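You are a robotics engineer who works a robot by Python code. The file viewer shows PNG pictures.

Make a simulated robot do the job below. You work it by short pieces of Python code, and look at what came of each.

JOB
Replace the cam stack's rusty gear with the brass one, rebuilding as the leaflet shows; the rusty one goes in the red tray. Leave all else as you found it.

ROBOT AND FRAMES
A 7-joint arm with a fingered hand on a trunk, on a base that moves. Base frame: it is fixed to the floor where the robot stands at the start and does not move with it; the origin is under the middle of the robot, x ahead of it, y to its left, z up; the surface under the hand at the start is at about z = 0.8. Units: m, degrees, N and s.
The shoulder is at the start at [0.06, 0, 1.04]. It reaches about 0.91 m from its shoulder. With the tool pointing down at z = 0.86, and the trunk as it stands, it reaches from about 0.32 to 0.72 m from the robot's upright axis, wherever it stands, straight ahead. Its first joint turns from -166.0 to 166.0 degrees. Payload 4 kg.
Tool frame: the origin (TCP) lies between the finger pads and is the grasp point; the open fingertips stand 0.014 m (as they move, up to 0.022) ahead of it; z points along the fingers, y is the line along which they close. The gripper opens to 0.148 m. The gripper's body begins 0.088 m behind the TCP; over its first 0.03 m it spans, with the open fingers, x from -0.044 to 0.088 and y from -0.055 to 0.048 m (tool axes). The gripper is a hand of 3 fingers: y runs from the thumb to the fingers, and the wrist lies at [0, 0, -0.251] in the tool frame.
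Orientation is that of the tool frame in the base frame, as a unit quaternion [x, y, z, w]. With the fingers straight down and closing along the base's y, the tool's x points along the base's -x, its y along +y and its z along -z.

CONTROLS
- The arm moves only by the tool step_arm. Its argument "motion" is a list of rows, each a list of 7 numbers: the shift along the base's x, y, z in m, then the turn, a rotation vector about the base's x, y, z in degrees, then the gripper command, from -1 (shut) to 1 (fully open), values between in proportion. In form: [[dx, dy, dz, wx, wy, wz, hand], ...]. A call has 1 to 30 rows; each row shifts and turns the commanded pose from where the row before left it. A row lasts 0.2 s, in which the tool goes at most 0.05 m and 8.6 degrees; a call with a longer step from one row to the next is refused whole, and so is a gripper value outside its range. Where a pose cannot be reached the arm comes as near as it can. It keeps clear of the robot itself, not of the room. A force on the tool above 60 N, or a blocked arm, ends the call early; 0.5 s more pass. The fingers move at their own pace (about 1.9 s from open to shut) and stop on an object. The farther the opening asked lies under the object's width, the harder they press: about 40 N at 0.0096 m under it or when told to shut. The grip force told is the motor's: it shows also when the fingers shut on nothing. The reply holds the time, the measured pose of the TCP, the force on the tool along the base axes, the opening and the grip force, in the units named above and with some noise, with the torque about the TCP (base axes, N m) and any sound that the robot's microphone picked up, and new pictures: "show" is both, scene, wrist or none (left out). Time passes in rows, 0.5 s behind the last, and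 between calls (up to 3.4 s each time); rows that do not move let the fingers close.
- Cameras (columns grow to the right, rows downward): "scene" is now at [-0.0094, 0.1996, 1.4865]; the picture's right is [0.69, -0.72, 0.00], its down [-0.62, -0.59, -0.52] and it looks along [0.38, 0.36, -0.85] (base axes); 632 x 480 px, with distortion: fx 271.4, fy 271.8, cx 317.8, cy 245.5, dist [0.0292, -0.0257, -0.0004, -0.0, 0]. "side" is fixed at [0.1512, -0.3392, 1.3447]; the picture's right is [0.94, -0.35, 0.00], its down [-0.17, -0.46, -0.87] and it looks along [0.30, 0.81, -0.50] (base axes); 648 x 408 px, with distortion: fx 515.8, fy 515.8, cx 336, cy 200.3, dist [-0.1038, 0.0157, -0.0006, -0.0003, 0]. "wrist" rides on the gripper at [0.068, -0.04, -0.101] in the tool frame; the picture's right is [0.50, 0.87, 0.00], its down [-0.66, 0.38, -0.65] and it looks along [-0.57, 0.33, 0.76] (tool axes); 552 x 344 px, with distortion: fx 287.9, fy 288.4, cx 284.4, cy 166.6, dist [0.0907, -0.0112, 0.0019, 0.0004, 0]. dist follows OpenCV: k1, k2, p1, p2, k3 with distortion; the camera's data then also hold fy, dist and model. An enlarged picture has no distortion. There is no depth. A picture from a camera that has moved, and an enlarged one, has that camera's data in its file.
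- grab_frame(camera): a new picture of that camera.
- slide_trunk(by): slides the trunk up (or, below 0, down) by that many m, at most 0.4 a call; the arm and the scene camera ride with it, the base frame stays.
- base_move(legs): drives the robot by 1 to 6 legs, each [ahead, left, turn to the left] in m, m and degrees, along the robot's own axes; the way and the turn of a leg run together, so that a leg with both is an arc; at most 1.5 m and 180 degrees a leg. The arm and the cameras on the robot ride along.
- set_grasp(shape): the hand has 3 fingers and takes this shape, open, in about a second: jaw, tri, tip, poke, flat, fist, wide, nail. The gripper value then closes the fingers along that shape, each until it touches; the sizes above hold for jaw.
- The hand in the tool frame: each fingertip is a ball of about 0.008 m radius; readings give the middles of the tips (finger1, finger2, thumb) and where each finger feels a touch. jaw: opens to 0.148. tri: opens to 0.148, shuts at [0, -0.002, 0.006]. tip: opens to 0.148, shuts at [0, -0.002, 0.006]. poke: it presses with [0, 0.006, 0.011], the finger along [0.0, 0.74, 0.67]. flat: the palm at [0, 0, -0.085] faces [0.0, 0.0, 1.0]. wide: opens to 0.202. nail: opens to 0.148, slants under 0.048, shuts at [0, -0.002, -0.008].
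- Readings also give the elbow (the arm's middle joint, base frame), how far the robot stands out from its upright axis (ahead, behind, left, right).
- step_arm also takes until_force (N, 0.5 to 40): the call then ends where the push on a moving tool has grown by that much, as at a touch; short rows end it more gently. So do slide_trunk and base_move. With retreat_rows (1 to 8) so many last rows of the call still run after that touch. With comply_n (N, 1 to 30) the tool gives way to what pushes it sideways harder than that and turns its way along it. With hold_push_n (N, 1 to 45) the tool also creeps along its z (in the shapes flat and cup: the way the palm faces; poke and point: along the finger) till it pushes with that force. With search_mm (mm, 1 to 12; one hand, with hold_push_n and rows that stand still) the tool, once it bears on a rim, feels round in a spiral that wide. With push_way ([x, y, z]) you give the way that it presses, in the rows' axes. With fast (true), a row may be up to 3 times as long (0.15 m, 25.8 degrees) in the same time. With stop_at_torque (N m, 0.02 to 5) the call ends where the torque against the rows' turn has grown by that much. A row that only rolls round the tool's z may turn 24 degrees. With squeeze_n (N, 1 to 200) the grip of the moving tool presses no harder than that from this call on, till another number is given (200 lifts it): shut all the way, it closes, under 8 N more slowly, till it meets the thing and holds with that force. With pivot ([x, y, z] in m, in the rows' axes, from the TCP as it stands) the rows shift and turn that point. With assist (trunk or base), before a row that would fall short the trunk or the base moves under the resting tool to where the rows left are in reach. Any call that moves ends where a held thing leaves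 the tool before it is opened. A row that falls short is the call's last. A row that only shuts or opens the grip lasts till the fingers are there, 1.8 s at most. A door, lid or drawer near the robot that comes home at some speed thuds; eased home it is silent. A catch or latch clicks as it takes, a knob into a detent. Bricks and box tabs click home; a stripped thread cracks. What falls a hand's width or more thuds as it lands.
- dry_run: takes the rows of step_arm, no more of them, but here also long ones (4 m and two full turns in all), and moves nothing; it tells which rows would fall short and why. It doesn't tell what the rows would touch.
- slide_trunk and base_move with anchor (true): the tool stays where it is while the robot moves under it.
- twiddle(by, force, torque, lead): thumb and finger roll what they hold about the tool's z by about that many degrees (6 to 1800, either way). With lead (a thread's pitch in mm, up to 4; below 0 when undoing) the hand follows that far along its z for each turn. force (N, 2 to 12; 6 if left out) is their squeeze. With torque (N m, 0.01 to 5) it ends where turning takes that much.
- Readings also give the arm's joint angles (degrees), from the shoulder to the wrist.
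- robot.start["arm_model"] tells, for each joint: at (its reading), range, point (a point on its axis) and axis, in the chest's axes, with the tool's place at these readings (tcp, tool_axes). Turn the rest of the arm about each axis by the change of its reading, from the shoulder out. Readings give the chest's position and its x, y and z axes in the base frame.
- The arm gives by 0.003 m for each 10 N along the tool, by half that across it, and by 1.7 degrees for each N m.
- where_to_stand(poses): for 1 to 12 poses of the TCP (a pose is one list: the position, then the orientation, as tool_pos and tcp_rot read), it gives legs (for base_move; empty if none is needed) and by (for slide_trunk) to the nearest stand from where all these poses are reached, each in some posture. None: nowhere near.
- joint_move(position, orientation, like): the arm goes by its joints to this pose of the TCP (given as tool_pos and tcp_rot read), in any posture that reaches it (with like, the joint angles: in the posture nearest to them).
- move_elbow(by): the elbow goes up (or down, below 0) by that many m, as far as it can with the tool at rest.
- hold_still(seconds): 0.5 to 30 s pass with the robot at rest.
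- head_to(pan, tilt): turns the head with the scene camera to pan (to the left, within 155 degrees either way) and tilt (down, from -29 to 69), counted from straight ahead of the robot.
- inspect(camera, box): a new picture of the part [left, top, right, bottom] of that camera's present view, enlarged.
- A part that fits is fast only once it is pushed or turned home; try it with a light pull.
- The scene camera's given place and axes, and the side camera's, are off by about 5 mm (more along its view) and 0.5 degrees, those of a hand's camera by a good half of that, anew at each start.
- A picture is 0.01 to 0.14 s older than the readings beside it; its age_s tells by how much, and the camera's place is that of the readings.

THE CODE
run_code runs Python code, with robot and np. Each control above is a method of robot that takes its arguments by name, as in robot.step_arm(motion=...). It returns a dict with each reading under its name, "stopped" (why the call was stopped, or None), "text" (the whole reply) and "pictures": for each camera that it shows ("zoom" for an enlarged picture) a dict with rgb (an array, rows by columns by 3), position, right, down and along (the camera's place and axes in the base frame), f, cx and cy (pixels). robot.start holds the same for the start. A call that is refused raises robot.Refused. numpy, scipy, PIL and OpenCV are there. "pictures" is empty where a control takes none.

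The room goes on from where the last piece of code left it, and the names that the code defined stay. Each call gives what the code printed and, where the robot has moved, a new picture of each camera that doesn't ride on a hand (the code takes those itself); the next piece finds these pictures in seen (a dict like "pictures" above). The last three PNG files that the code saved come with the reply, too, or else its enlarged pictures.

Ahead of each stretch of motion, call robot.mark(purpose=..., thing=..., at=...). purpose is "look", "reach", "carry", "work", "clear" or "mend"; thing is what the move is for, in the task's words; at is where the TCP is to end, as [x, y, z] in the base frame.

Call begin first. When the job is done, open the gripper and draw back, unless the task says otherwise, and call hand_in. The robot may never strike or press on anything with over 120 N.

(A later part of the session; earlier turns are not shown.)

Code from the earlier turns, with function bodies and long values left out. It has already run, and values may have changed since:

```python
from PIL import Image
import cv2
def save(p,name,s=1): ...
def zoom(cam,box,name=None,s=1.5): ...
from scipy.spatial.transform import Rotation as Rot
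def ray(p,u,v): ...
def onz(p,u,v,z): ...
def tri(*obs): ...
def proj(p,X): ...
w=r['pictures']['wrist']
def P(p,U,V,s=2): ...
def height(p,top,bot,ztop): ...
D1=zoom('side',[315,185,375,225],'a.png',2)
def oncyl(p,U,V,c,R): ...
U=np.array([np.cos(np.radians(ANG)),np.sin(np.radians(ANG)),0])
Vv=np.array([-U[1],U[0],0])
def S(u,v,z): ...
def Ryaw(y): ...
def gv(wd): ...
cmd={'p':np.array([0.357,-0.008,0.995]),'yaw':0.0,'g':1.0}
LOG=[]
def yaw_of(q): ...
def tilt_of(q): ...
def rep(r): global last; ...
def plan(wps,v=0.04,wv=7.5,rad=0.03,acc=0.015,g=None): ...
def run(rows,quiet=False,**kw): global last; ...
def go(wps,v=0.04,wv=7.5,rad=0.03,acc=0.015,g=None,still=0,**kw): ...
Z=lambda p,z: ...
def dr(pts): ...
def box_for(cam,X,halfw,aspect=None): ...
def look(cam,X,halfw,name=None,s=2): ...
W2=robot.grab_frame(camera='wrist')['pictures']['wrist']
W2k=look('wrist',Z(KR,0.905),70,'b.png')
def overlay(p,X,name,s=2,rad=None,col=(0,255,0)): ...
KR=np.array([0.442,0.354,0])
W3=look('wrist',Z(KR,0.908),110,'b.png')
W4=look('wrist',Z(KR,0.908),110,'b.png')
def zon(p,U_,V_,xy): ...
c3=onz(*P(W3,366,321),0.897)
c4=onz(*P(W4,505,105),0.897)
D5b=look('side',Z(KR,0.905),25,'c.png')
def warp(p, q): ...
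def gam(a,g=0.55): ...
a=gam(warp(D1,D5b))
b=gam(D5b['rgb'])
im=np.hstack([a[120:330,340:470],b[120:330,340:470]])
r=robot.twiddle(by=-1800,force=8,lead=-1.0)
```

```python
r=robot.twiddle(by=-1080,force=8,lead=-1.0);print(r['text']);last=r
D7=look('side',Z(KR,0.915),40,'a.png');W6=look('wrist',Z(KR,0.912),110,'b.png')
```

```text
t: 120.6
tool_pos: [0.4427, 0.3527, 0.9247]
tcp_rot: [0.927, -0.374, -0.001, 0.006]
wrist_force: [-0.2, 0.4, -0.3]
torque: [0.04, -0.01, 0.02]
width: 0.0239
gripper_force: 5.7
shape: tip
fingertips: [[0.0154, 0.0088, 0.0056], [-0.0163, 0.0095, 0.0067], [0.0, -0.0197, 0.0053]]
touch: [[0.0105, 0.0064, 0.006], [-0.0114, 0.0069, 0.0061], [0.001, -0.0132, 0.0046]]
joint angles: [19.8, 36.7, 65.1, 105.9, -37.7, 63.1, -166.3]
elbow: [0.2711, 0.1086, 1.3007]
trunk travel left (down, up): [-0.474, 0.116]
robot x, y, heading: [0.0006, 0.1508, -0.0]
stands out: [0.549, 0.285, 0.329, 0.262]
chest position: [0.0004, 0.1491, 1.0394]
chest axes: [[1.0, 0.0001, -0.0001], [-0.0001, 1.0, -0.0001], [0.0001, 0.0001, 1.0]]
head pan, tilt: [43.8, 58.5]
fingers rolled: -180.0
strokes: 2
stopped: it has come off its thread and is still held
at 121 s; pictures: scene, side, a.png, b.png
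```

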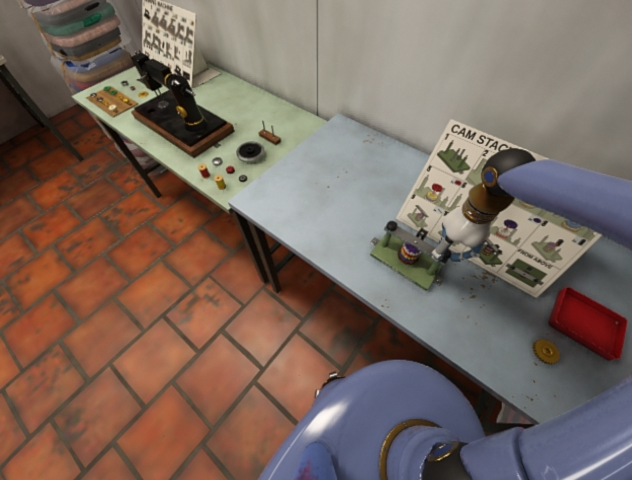

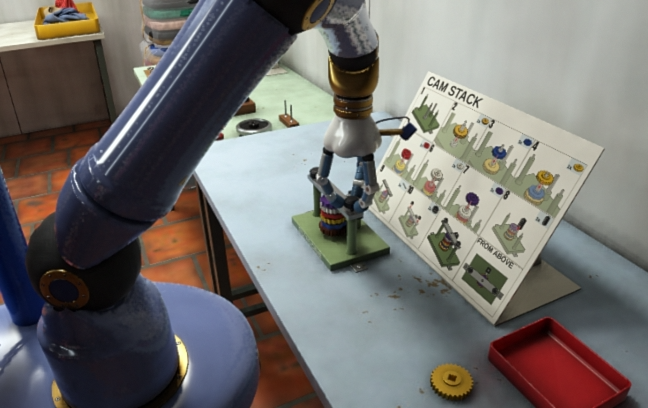

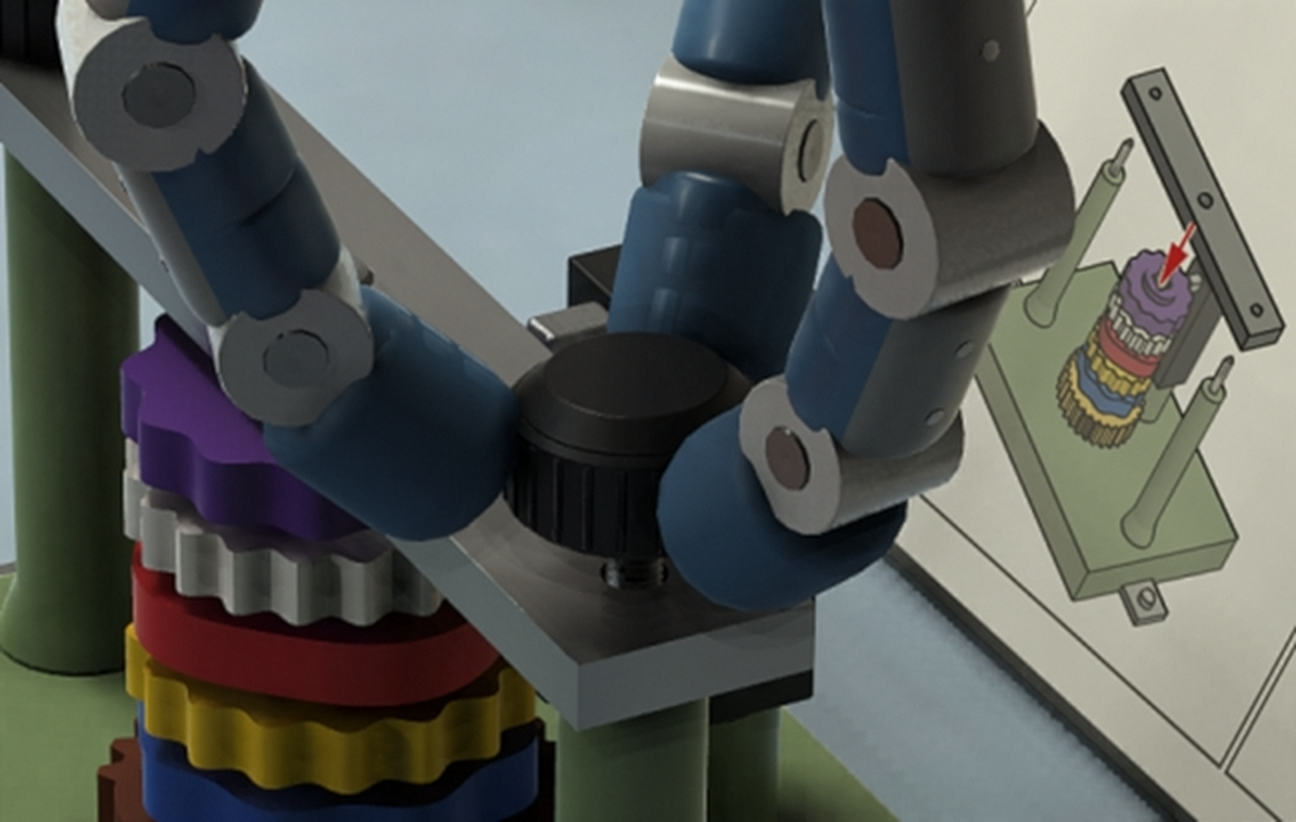

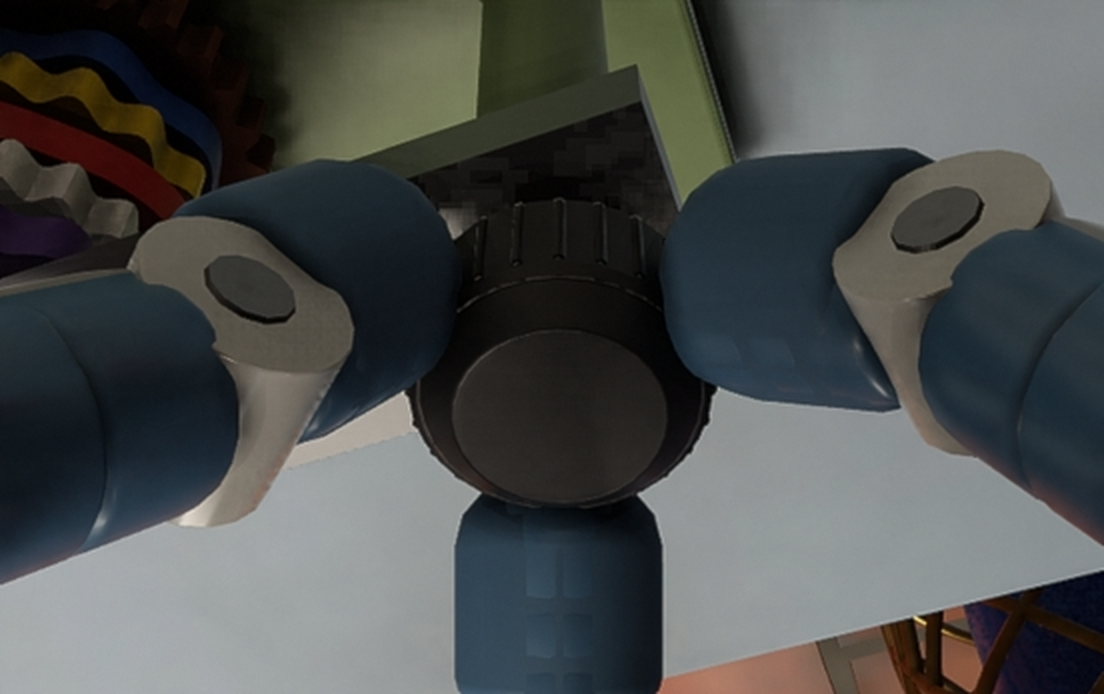

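```python
def sync(r=None,yaw_near=None):
    r=r or last
    cmd['p']=np.array(r['tool_pos'],float);y=yaw_of(r['tcp_rot'])
    ref=cmd['yaw'] if yaw_near is None else yaw_near
    cmd['yaw']=y+360*round((ref-y)/360)
sync(yaw_near=136);cmd['g']=-1;print(cmd)
PK={'knobR':S(-0.095,-0.135,0),'knobL':S(-0.095,0.135,0),'bridge':S(-0.105,0,0)}
p0=cmd['p'].copy()
robot.mark(purpose='carry',thing='right knob',at=[*map(float,PK['knobR'][:2]),0.818])
go([(Z(p0,0.95),None),(Z(PK['knobR'],0.93),70),(Z(PK['knobR'],0.828),25)],g=-1,squeeze_n=8,wv=8.3,rad=0.02)
for i in range(3):
    r=robot.hold_still(seconds=0.5);p=robot.grab_frame(camera='wrist')['pictures']['wrist'];print(r['tool_pos'],r['tcp_rot'],p['position'],p['along'])
look('side',cmd['p'],50,'a.png');
```

```text
{'p': array([0.4427, 0.3527, 0.9247]), 'yaw': np.float64(136.05747645674325), 'g': -1}
t 124.4 stop None pos [0.3502, 0.2823, 0.8283] cmd [0.3514 0.2811 0.828 ] yaw 25.3/25.0 tilt [-0.82  0.52]
  F [0.0, -0.5, -0.1] T [0.02, -0.03, 0.01] w 0.0235 gf 5.5 tips [[0.0162, 0.0087, 0.0064], [-0.0163, 0.0095, 0.0067], [0.0, -0.0197, 0.0053]]
   {'touch': [[0.0112, 0.0062, 0.0057], [-0.0105, 0.0076, 0.0049], [0.0011, -0.0121, 0.0046]], 'joint angles': [11.6, 22.5, 39.5, 134.3, -26.4, 31.2, -66.5], "joints allow a turn about the tool's z of": [320.0, -140.0]}
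[0.3503, 0.2823, 0.8284] [-0.219, 0.976, 0.006, -0.006] [0.3067 0.2164 0.9281] [ 0.3611  0.5449 -0.7568]
[0.3503, 0.2823, 0.8284] [-0.22, 0.975, 0.006, -0.006] [0.3067 0.2164 0.9281] [ 0.3611  0.5449 -0.7567]
[0.3503, 0.2823, 0.8284] [-0.22, 0.975, 0.006, -0.006] [0.3067 0.2164 0.9281] [ 0.3611  0.545  -0.7567]
at 126 s; pictures: scene, side, a.png
```

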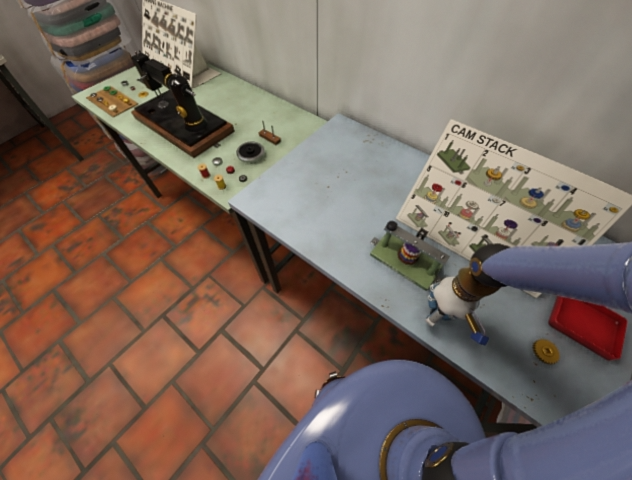

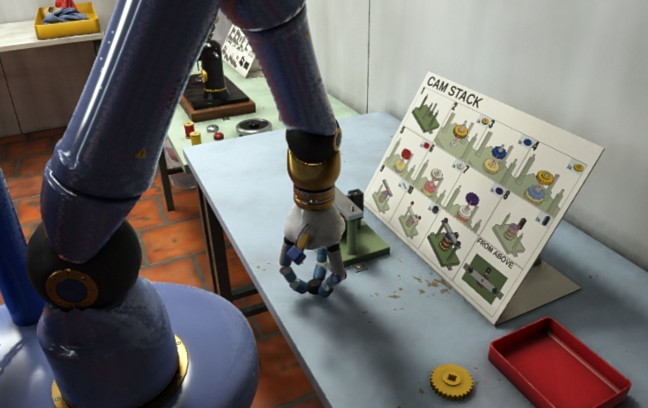

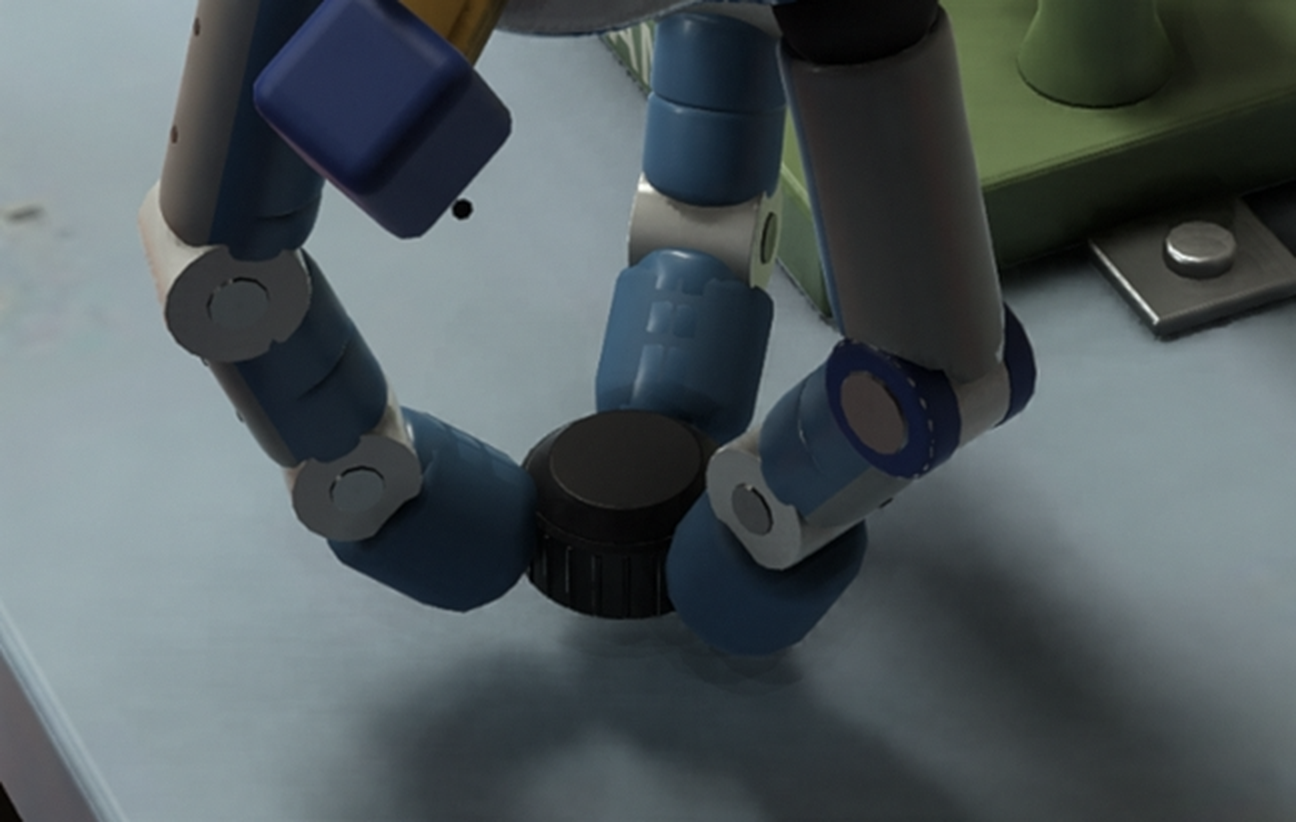

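```python
def level(rows,r=None,n=2):
    a,b=tilt_of((r or last)['tcp_rot']);n=min(n,len(rows))
    for i in range(n): rows[i][3]+=float(-b/n);rows[i][4]+=float(a/n)
    return rows
last=r
rows=level([[0,0,-0.002,0,0,0,-1] for i in range(9)])
r=run(rows,until_force=2)
look('side',cmd['p'],50,'a.png');Wk=look('wrist',Z(r['tool_pos'],0.81),110,'b.png')
```

```text
t 128.2 stop stopped in row 9: the force on the tool changed by as much as was asked; the commanded pose now lies on the row's line, as far along as the tool got pos [0.3491, 0.282, 0.8143] cmd [0.3514 0.2811 0.81  ] yaw 24.8/25.0 tilt [0.34 0.07]
  F [0.0, -0.2, 1.1] T [0.02, 0.03, 0.0] w 0.024 gf 6.7 tips [[0.0158, 0.0096, 0.0057], [-0.0171, 0.0095, 0.0045], [0.0, -0.0197, 0.0053]]
   {'touch': [[0.0117, 0.0061, 0.0064], [-0.011, 0.007, 0.005], [0.0005, -0.0129, 0.0052]], 'joint angles': [7.8, 23.8, 36.0, 135.3, -30.4, 28.1, -61.8], "joints allow a turn about the tool's z of": [320.0, -140.0], 'stopped in row 9': "the force on the tool changed by as much as was asked; the commanded pose now lies on the row's line, as far along as the tool got"}
at 128 s; pictures: scene, side, a.png, b.png
```

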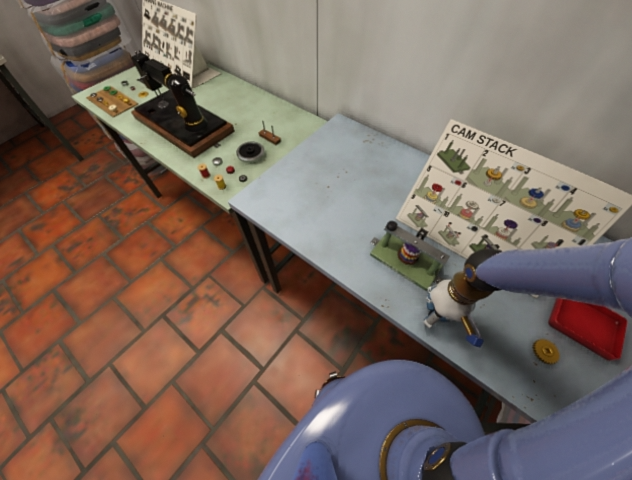

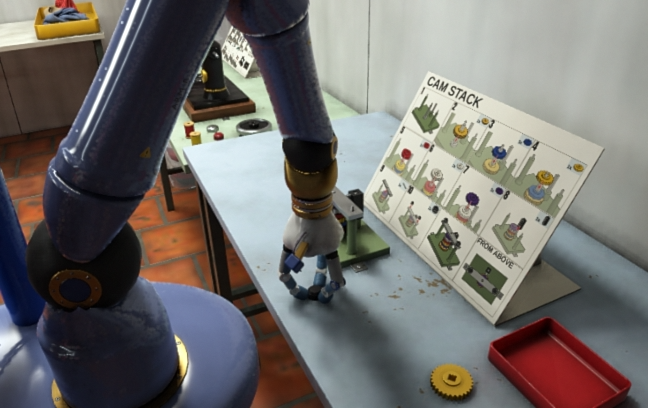

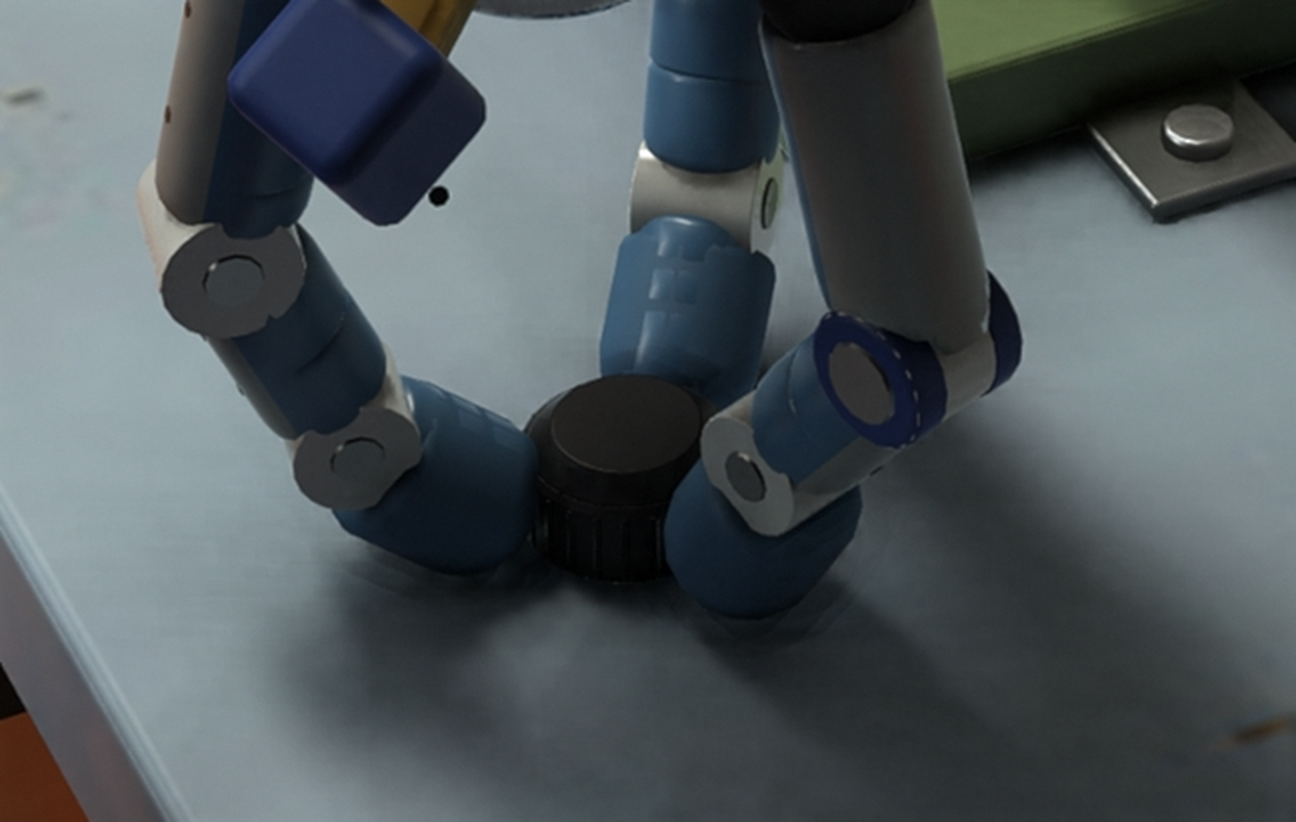

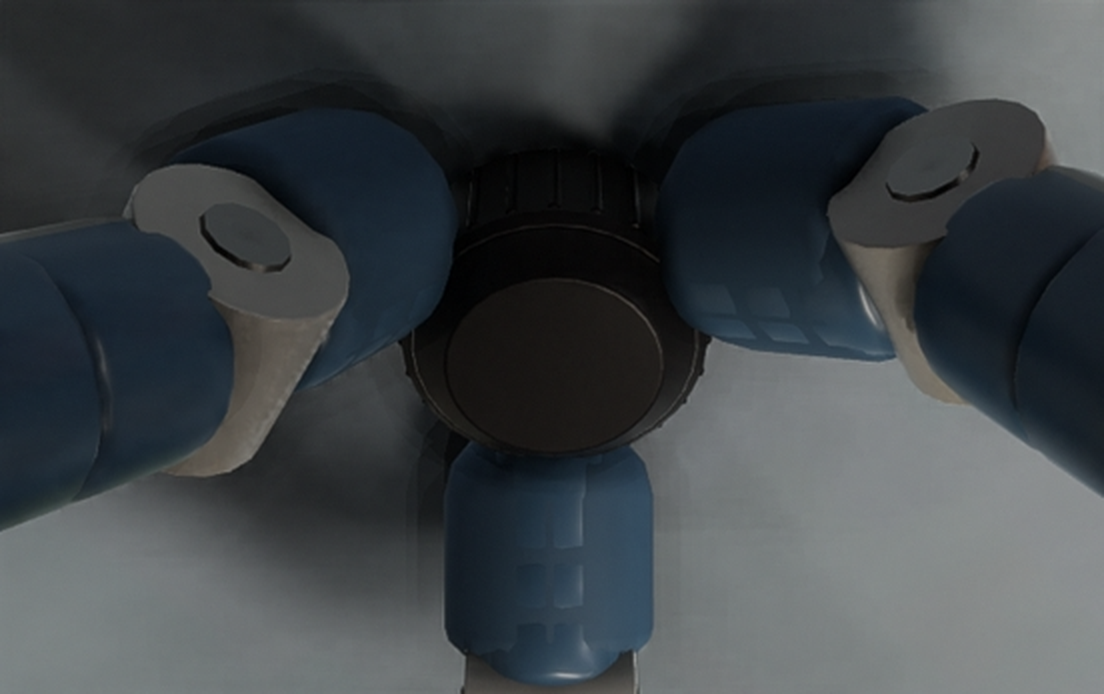

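```python
sync();PARK={'knobR':dict(p=cmd['p'].copy(),yaw=cmd['yaw'])}
O=np.array([0.4348,0.4250,0]);KR=np.array([0.4422,0.3541,0]);KL=np.array([0.4277,0.4962,0])
p0=cmd['p'].copy()
robot.mark(purpose='clear',thing='right knob',at=[*map(float,p0[:2]),0.86])
run([[0,0,0,0,0,0,gv(0.038)]],quiet=True)
robot.mark(purpose='reach',thing='left knob of the cam stack',at=[*map(float,KL[:2]),0.917])
rows=plan([(Z(p0,0.86),None),(S(-0.07,-0.06,0.955),-45),(Z(KL,0.96),-135),(Z(KL,0.938),-150)],wv=8.3,g=gv(0.038))
print(len(rows));run(rows)
W7=look('wrist',Z(KL,0.911),60,'a.png');D8=look('side',Z(KL,0.915),50,'b.png')
```

```text
25
t 135.2 stop None pos [0.4295, 0.4965, 0.9378] cmd [0.4277 0.4962 0.938 ] yaw -149.6/-150.0 tilt [-0.41 -0.23]
  F [-0.3, 0.4, 0.1] T [-0.01, -0.03, -0.04] w 0.0381 gf 0.1 tips [[0.0236, 0.0135, 0.0064], [-0.0234, 0.0145, 0.0068], [0.0006, -0.0276, 0.0059]]
   {'joint angles': [-33.6, 32.0, 13.8, 86.5, -7.9, 62.9, 108.6], "joints allow a turn about the tool's z of": [70.0, -320.0]}
at 135 s; pictures: scene, side, a.png, b.png
```

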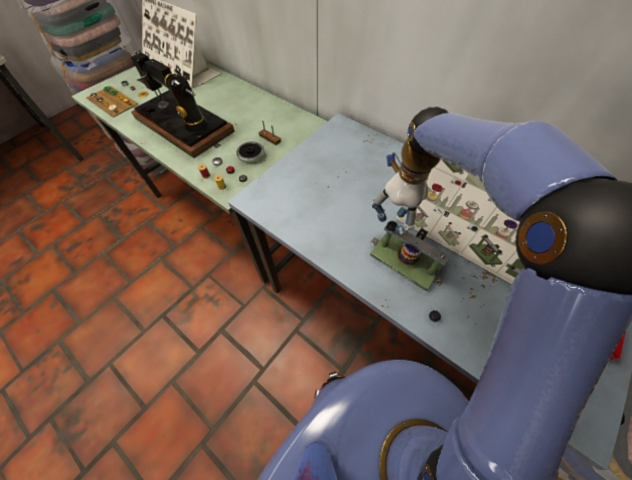

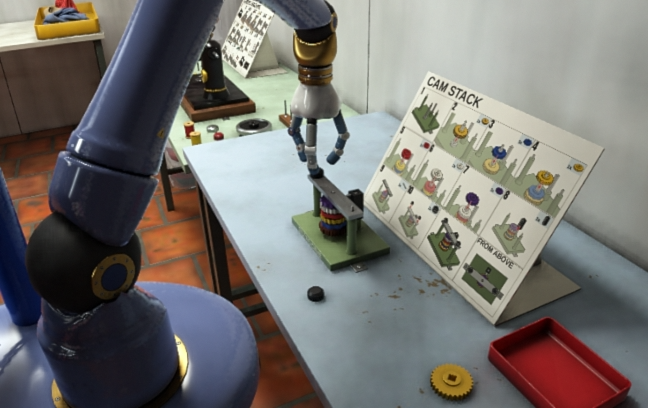

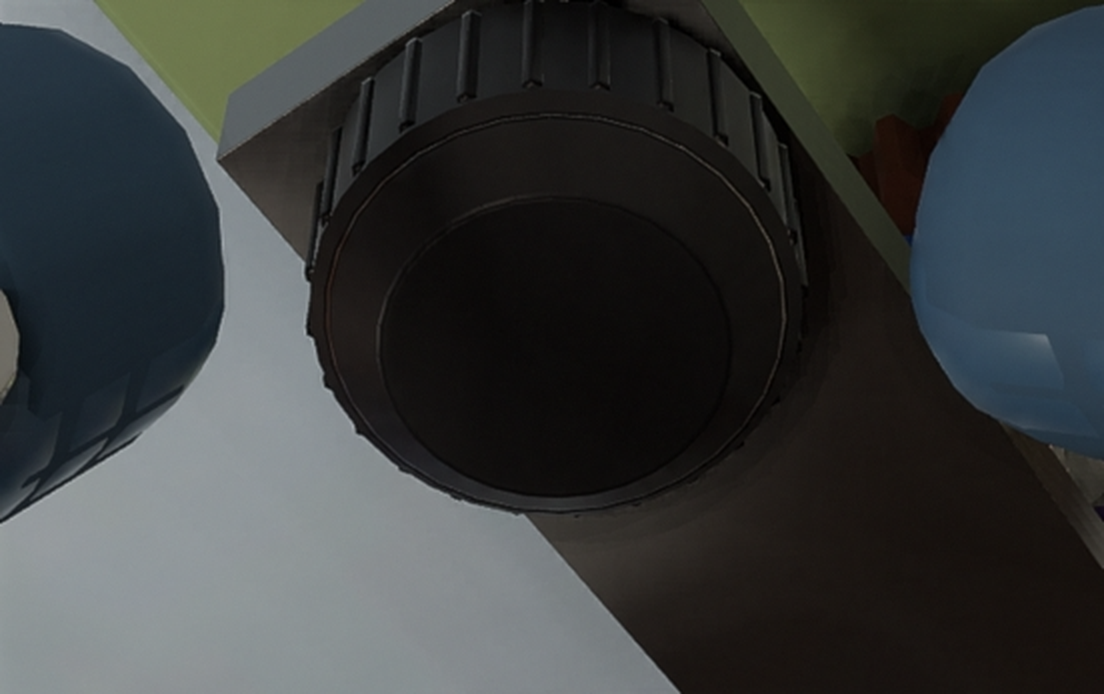

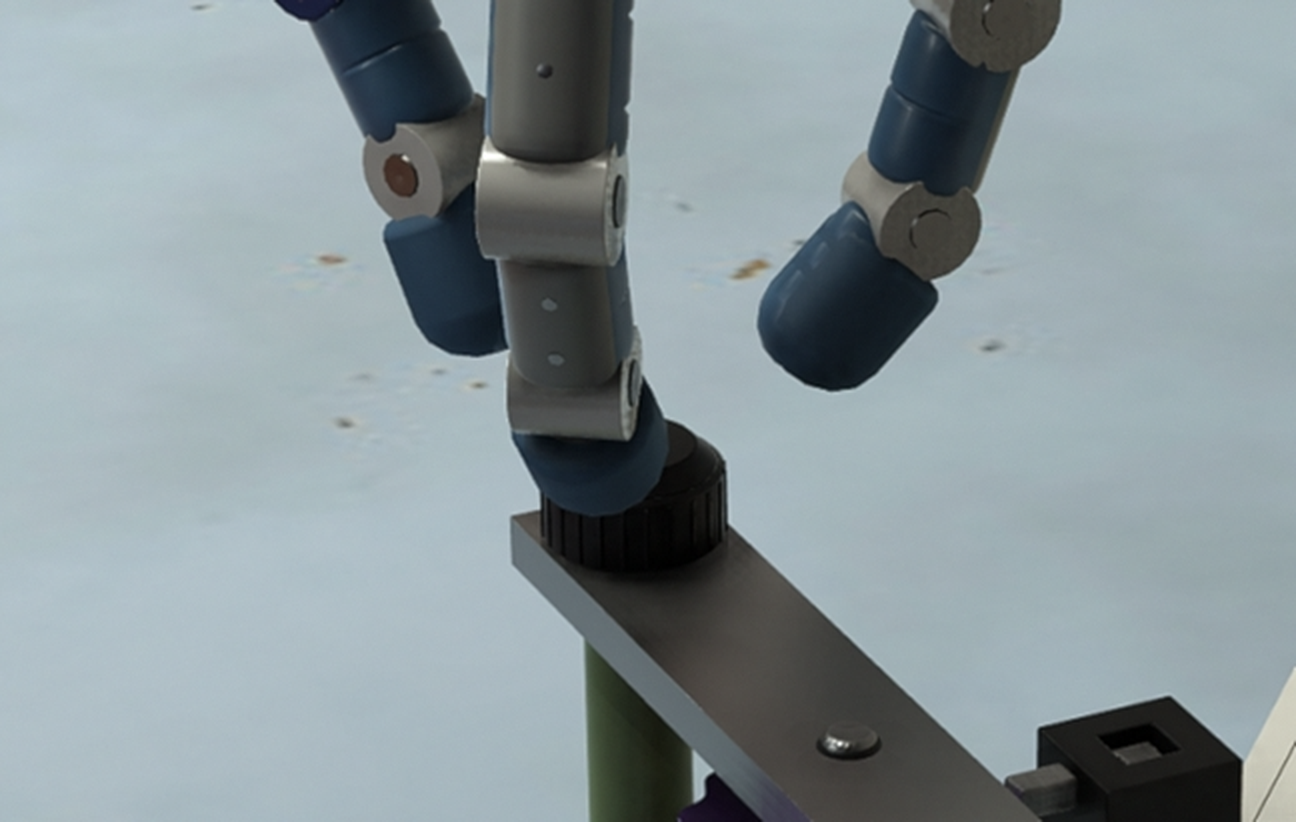

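```python
def camtool(p,r):
    Rt=Rot.from_quat(r['tcp_rot']);M=np.stack([p['right'],p['down'],p['along']],1)
    return Rt.inv().apply(np.array(p['position'])-np.array(r['tool_pos'])),Rt.inv()*Rot.from_matrix(M)
print([l['t'] for l in LOG])
prs=[(W2,LOG[0]),(W3,LOG[1]),(Wk,LOG[-2]),(W7,LOG[-1]),(w,robot.start)]
cs=[camtool(*x) for x in prs]
for c_ in cs: print(c_[0],c_[1].as_euler('xyz',degrees=True))
CP=np.array([0.068,-0.040,-0.101]);CR=Rot.concatenate([c_[1] for c_ in cs]).mean()
def tray_(p,U_,V_,s=2):
    u,v=(U_+0.5)/s-0.5,(V_+0.5)/s-0.5
    d=CR.apply([(u-p['cx'])/p['f'],(v-p['cy'])/p['f'],1]);return d
def intool(p,U_,V_,zt,s=2):
    d=tray_(p,U_,V_,s);return CP+d*(zt-CP[2])/d[2]
def toolpose(p):
    Rc=Rot.from_matrix(np.stack([p['right'],p['down'],p['along']],1));Rt=Rc*CR.inv();return np.array(p['position'])-Rt.apply(CP),Rt
for p,r in prs: print(toolpose(p)[0]-r['tool_pos'])
for zt in (0.0,0.002,0.004):
    print(zt,intool(Wk,554,365,zt),intool(W6,560,415,zt), 'topdia',np.linalg.norm(intool(Wk,445,365,zt)-intool(Wk,663,365,zt)))
print('W7',intool(W7,555,345,0.9378-0.9115),'dia',np.linalg.norm(intool(W7,381,345,0.0263)-intool(W7,729,345,0.0263)),onz(*P(W7,555,345),0.9115))
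print('W2',intool(W2k,602,402,0.9441-0.9115),'dia',np.linalg.norm(intool(W2k,459,402,0.0326)-intool(W2k,745,402,0.0326)))
print('W3',intool(W3,564,368,0.9162-0.9115),'dia',np.linalg.norm(intool(W3,456,368,0.0047)-intool(W3,672,368,0.0047)))
```

```text
[5.9, 8.9, 9.5, 124.4, 128.2, 135.2]
[ 0.0696 -0.0396 -0.1016] [-40.6929   0.154   59.966 ]
[ 0.0691 -0.0392 -0.0999] [-40.8625   0.0355  60.0001]
[ 0.0667 -0.0391 -0.1005] [-40.8367  -0.0324  59.978 ]
[ 0.0684 -0.0407 -0.1016] [-40.8213  -0.1921  60.0363]
[ 0.069  -0.0373 -0.0996] [-40.7587  -0.0688  59.9738]
[0.0004 0.002  0.0004]
[ 0.0008  0.0011 -0.001 ]
[ 0.0009  0.0014 -0.0004]
[-0.0003  0.0009  0.0006]
[-0.001   0.0026 -0.0014]
0.0 [ 0.0023 -0.0017  0.    ] [ 0.0026 -0.0017  0.    ] topdia 0.01878883349717425
0.002 [ 0.001  -0.0009  0.002 ] [ 0.0013 -0.001   0.002 ] topdia 0.019160889606029186
0.004 [-0.0003 -0.0001  0.004 ] [ 0.     -0.0002  0.004 ] topdia 0.019532945714884117
W7 [-0.0007 -0.0004  0.0263] dia 0.019381763265128964 [0.4279 0.4971 0.9115]
W2 [-0.0011  0.0022  0.0326] dia 0.01929384386085102
W3 [-0.001   0.0003  0.0047] dia 0.01952046076999951
at 135 s; pictures: none, as the robot has not moved
```

```python
def rel(pt,r=None): return Rot.from_quat((r or last)['tcp_rot']).apply(pt)
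d=rel(intool(W7,555,345,0.0263));print(d)
tgt=Z(cmd['p']+d,0.917)
rows=level(plan([(tgt,None)],v=0.01,acc=0.005,g=gv(0.036)))
run(rows)
robot.mark(purpose='work',thing='left knob of the cam stack',at=[*map(float,tgt)])
run([[0,0,0,0,0,0,-1]],squeeze_n=8)
def roll(a,g,lead=0.0):
    n=int(np.ceil(abs(a)/23))+1;st=np.ones(n);st[0]=st[-1]=0.5;st*=a/st.sum()
    return [[0,0,float(lead*x/360),0,0,float(x),g] for x in st]
try: r=run(roll(265,-1,0.001))
except robot.Refused as e:
    print('refused',e)
W8=look('wrist',Z(KL,0.911),110,'a.png');D9=look('side',Z(KL,0.915),50,'b.png')
```

```text
[-0.001  -0.0001 -0.0263]
t 136.4 stop None pos [0.4285, 0.4968, 0.9159] cmd [0.4267 0.4961 0.917 ] yaw -149.7/-150.0 tilt [-0.17  0.19]
  F [-0.8, 0.8, -0.5] T [0.03, 0.0, 0.0] w 0.0356 gf 0.1 tips [[0.0224, 0.0131, 0.0055], [-0.0223, 0.0133, 0.0055], [0.0001, -0.026, 0.0061]]
   {'joint angles': [-32.4, 33.2, 15.3, 88.9, -9.4, 59.3, 109.8], "joints allow a turn about the tool's z of": [110.0, -320.0]}
t 137.8 stop None pos [0.4288, 0.4973, 0.9162] cmd [0.4267 0.4961 0.917 ] yaw -149.7/-150.0 tilt [-0.17  0.19]
  F [1.0, 0.1, -0.3] T [0.01, -0.01, -0.04] w 0.0217 gf 8.0 tips [[0.0152, 0.0081, 0.0063], [-0.0166, 0.0093, 0.006], [0.0, -0.0187, 0.0056]]
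   {'mean force': [0.29, -0.36, 0.23], 'touch': [[0.012, 0.0045, 0.0061], [-0.0123, 0.0056, 0.0059], [0.0, -0.0133, 0.0063]], 'joint angles': [-32.4, 33.2, 15.3, 88.9, -9.4, 59.2, 109.8], "joints allow a turn about the tool's z of": [110.0, -320.0]}
t 140.8 stop None pos [0.4288, 0.497, 0.9171] cmd [0.4267 0.4961 0.9177] yaw 115.3/115.0 tilt [0.16 0.04]
  F [-2.3, -1.6, -1.0] T [0.0, 0.02, -0.02] w 0.0217 gf 7.6 tips [[0.014, 0.0088, 0.0066], [-0.0166, 0.0093, 0.006], [0.0, -0.0187, 0.0056]]
   {'touch': [[0.0121, 0.0053, 0.0059], [-0.0119, 0.005, 0.0059], [-0.0003, -0.013, 0.0061]], 'joint angles': [-1.4, 53.3, 70.5, 89.0, -51.6, 75.1, -126.6], "joints allow a turn about the tool's z of": [360.0, -50.0]}
at 141 s; pictures: scene, side, a.png, b.png
```

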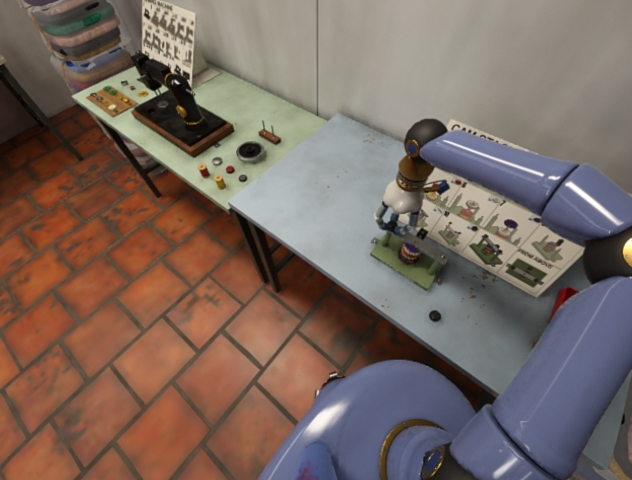

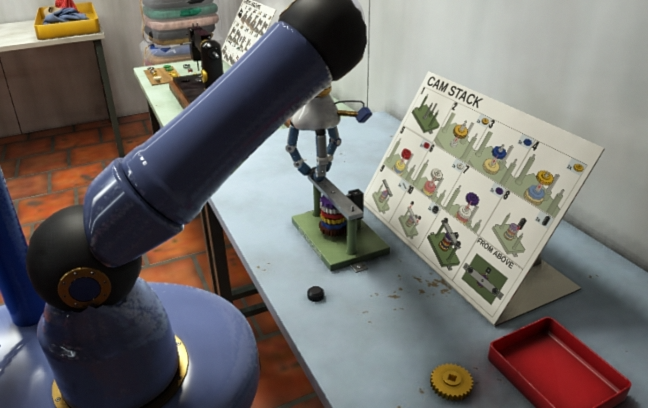

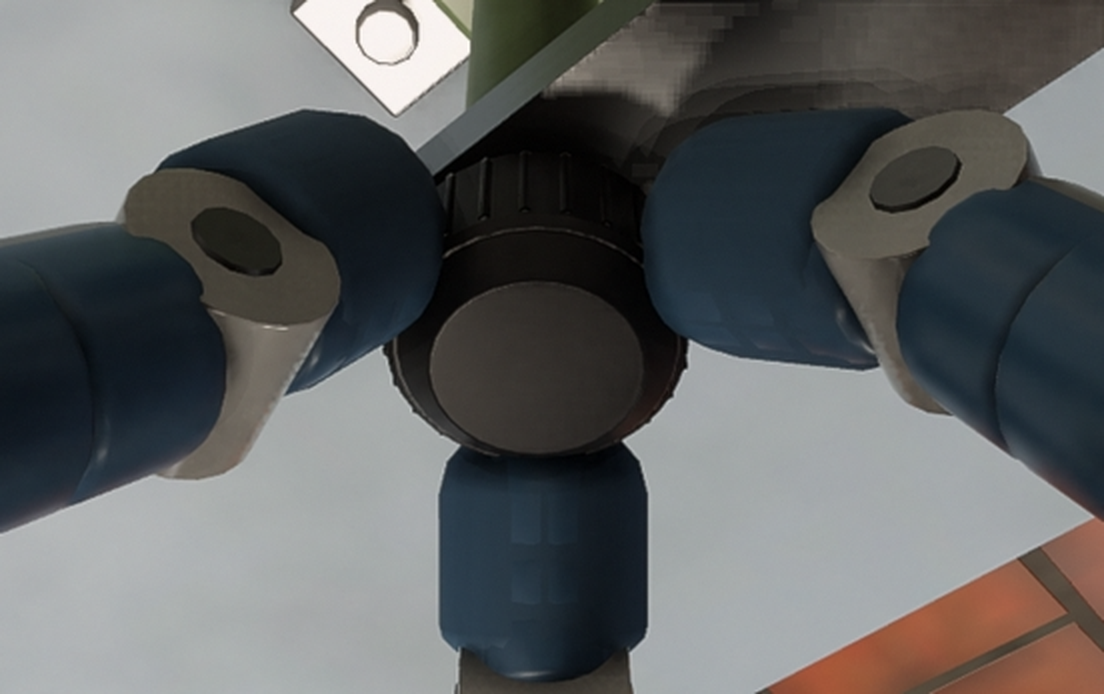

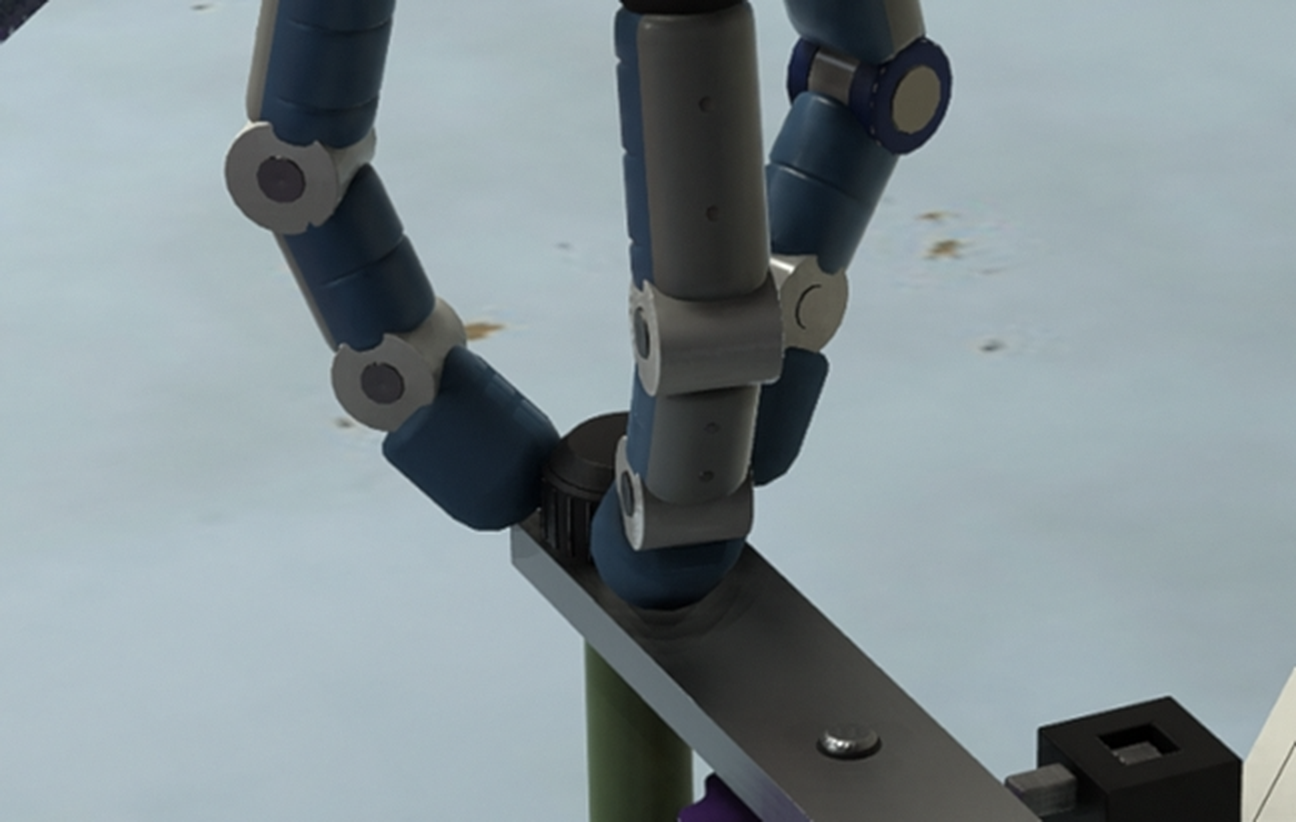

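```python
def brief(r): print(r['t'],r['stopped'],r['tool_pos'],'yaw %.1f'%yaw_of(r['tcp_rot']),'F',r['wrist_force'],'T',r['torque'],'w',r['width'],'gf',r['gripper_force'],r['joint angles'],r['elbow'],[r[k] for k in r if 'sound' in k or 'hear' in k])
for k in range(4):
    go_=gv(0.036)
    r=run([[0,0,0,0,0,0,go_]]+roll(-300,go_)+[[0,0,0,0,0,0,-1]],quiet=True,squeeze_n=8);brief(r)
    if r['stopped']:break
    r=run(roll(300,-1,0.001),quiet=True);brief(r)
    if r['stopped']:break
print(cmd)
W8=look('wrist',Z(KL,0.915),110,'a.png');D9=look('side',Z(KL,0.915),50,'b.png')
```

```text
146.2 None [0.4287, 0.4967, 0.9173] yaw 175.3 F [0.5, 0.4, 1.0] T [0.04, 0.0, 0.02] w 0.0216 gf 5.3 [-38.6, 32.0, 6.6, 89.5, -4.0, 58.3, 140.9] [0.2214, 0.2837, 1.3032] []
149.7 None [0.4274, 0.4964, 0.9187] yaw 115.3 F [-1.0, 0.7, -0.7] T [0.0, -0.01, -0.03] w 0.0209 gf 5.5 [-1.8, 52.9, 69.8, 88.8, -51.0, 74.9, -127.2] [0.3363, 0.1927, 1.2306] []
155.9 None [0.4281, 0.4969, 0.9181] yaw 175.2 F [-1.0, -2.1, 0.0] T [0.0, -0.03, 0.02] w 0.0214 gf 7.8 [-37.9, 32.0, 7.7, 89.4, -4.6, 58.5, 141.6] [0.222, 0.2807, 1.3059] []
159.3 None [0.4286, 0.4976, 0.9205] yaw 115.7 F [-3.3, 2.8, -2.2] T [0.06, 0.04, -0.02] w 0.0209 gf 7.8 [-1.3, 53.7, 71.0, 88.8, -52.2, 75.7, -126.7] [0.3415, 0.1913, 1.2311] []
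165.6 None [0.4283, 0.4968, 0.9211] yaw 175.3 F [1.3, 0.4, 0.1] T [0.02, -0.02, -0.02] w 0.021 gf 5.7 [-37.4, 32.2, 8.2, 89.0, -4.8, 59.0, 141.5] [0.2243, 0.2798, 1.3044] []
169.1 None [0.4286, 0.4964, 0.9231] yaw 115.2 F [-0.1, 0.3, -0.4] T [0.02, 0.01, -0.03] w 0.0199 gf 5.0 [-1.3, 53.0, 70.6, 89.0, -51.5, 75.2, -126.7] [0.3347, 0.1877, 1.2315] []
175.0 None [0.428, 0.4967, 0.9232] yaw 175.3 F [-1.1, 2.0, 0.3] T [0.02, 0.02, 0.0] w 0.0221 gf 8.4 [-38.0, 32.1, 7.6, 88.7, -4.8, 59.3, 141.6] [0.222, 0.2823, 1.3054] []
178.4 None [0.4276, 0.4972, 0.9258] yaw 115.4 F [0.8, 1.6, 3.3] T [-0.01, -0.02, -0.01] w 0.0203 gf 4.4 [-1.1, 53.3, 71.5, 88.7, -51.8, 75.7, -126.6] [0.3364, 0.1923, 1.232] []
{'p': array([0.4267, 0.4961, 0.9211]), 'yaw': np.float64(115.00000000000009), 'g': -1}
at 178 s; pictures: scene, side, a.png, b.png
```

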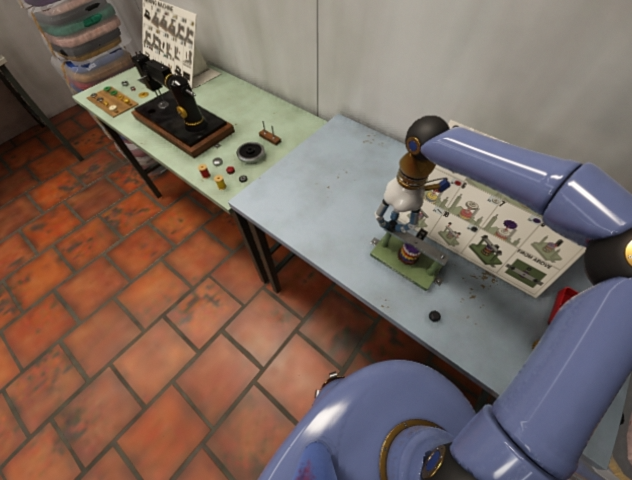

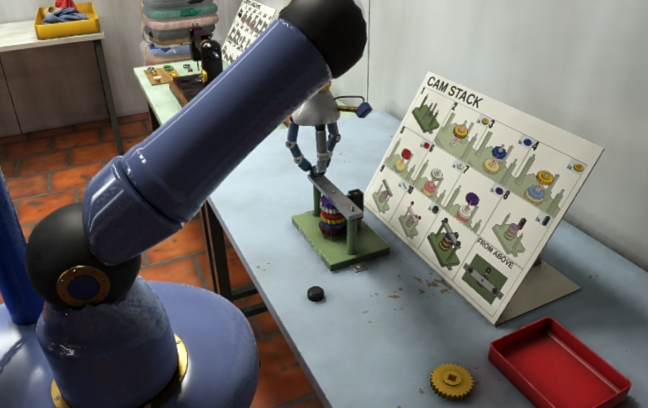

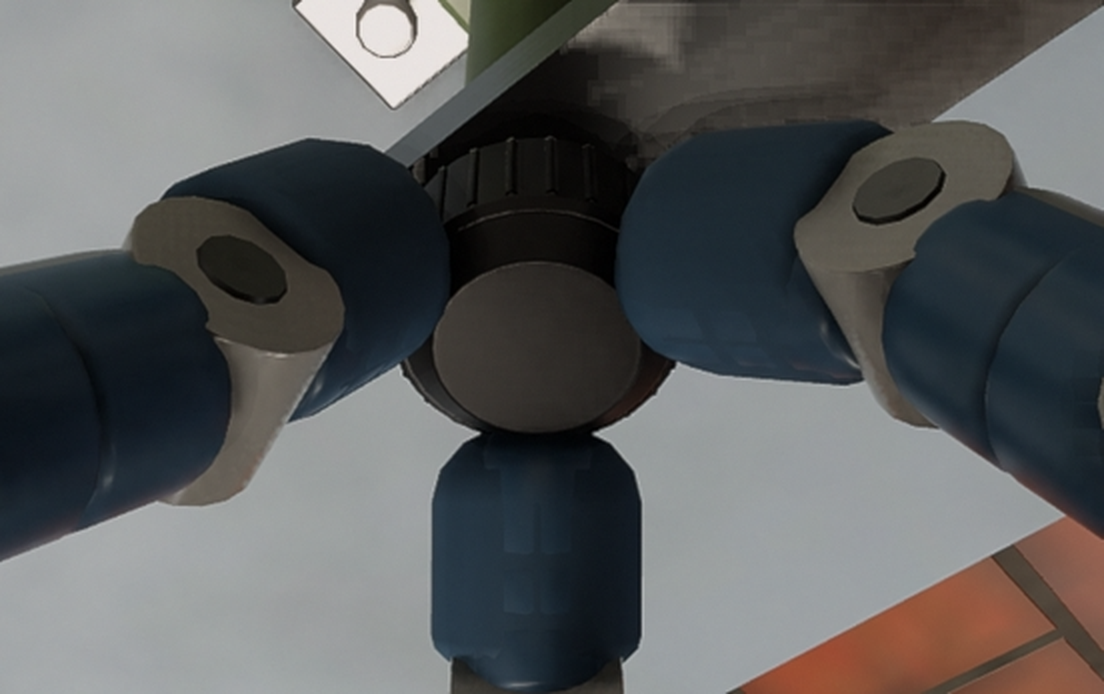

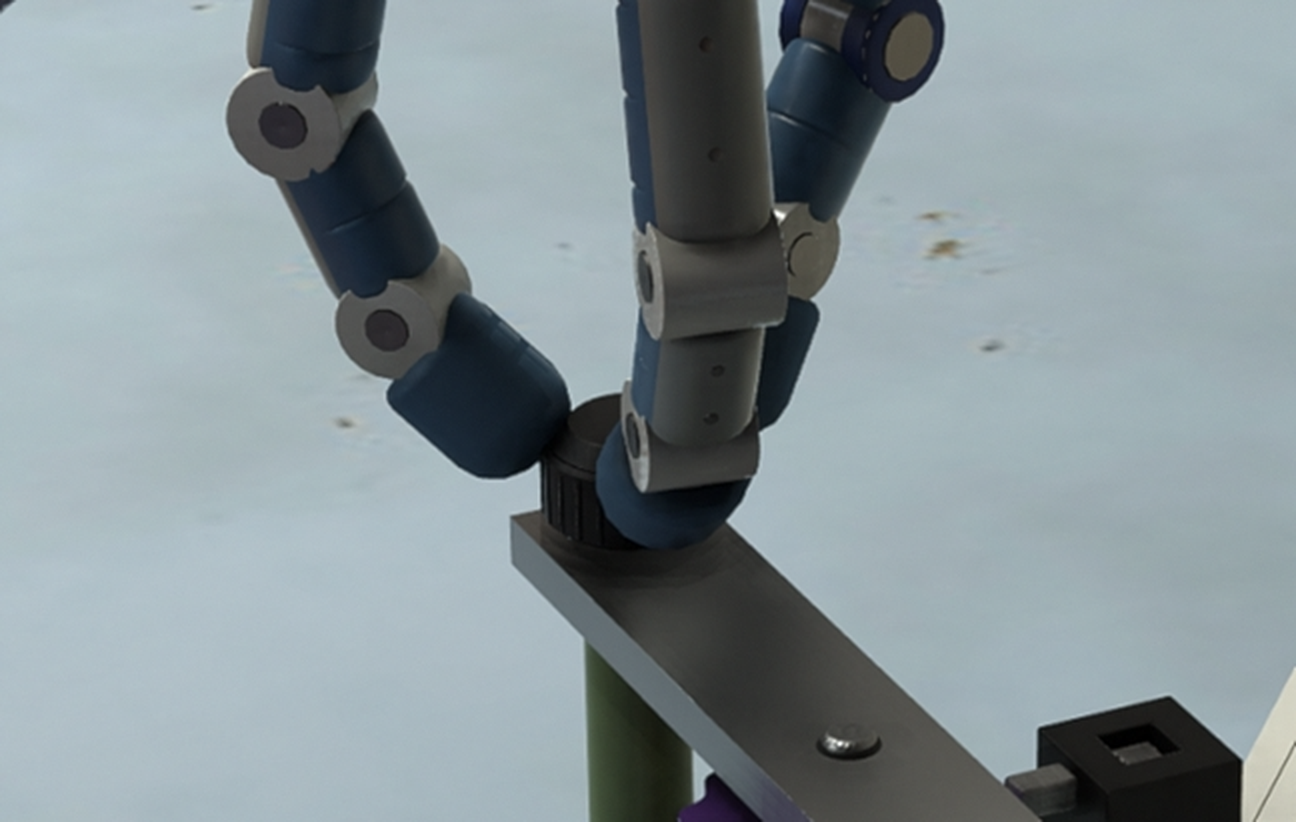

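```python
for zt in (0.006,0.008,0.010): print(zt,intool(W8,537,346,zt),np.linalg.norm(intool(W8,433,346,zt)-intool(W8,641,346,zt)))
sync()
robot.mark(purpose='mend',thing='left knob',at=[0.428,0.4967,0.919])
go_=gv(0.034)
r=run([[0,0,0,0,0,0,go_],[0,0,-0.0035,0,0,0,go_],[0,0,-0.003,0,0,0,go_],[0,0,0,0,0,0,-1]],squeeze_n=8)
sync()
robot.mark(purpose='carry',thing='left knob',at=[*map(float,PK['knobL'][:2]),0.815])
r=run([[0,0,0.002,0,0,0,-1]]*5,until_force=3)
W8=look('wrist',Z(KL,0.92),110,'a.png');D9=look('side',Z(KL,0.915),50,'b.png')
```

```text
0.006 [ 0.003  -0.0013  0.006 ] 0.018528080131128638
0.008 [ 0.0018 -0.0006  0.008 ] 0.018874399385916094
0.01 [0.0006 0.0002 0.01  ] 0.01922071864070354
t 182.2 stop None pos [0.4283, 0.4975, 0.9175] cmd [0.4276 0.4972 0.9193] yaw 115.2/115.4 tilt [ 0.04 -0.16]
  F [-0.1, 1.3, 0.8] T [-0.02, -0.02, -0.01] w 0.0227 gf 8.5 tips [[0.016, 0.009, 0.006], [-0.0154, 0.0092, 0.0055], [0.0004, -0.0189, 0.0056]]
   {'touch': [[0.0112, 0.0075, 0.0058], [-0.0106, 0.0076, 0.0055], [0.0006, -0.0128, 0.0058]], 'joint angles': [-1.3, 53.9, 70.7, 88.9, -52.0, 75.2, -126.5], "joints allow a turn about the tool's z of": [360.0, -50.0]}
t 183.7 stop None pos [0.4282, 0.4962, 0.9276] cmd [0.4283 0.4975 0.9275] yaw 115.2/115.2 tilt [ 0.04 -0.16]
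  F [0.2, 0.2, 0.6] T [0.01, 0.01, -0.01] w 0.0222 gf 8.0 tips [[0.016, 0.0094, 0.0054], [-0.0154, 0.0092, 0.0055], [-0.0002, -0.0176, 0.0054]]
   {'touch': [[0.011, 0.0076, 0.0055], [-0.0113, 0.0087, 0.0059], [0.0015, -0.0126, 0.0066]], 'joint angles': [-1.2, 53.1, 71.2, 88.4, -51.3, 76.1, -126.9], "joints allow a turn about the tool's z of": [360.0, -50.0]}
at 184 s; pictures: scene, side, a.png, b.png
```

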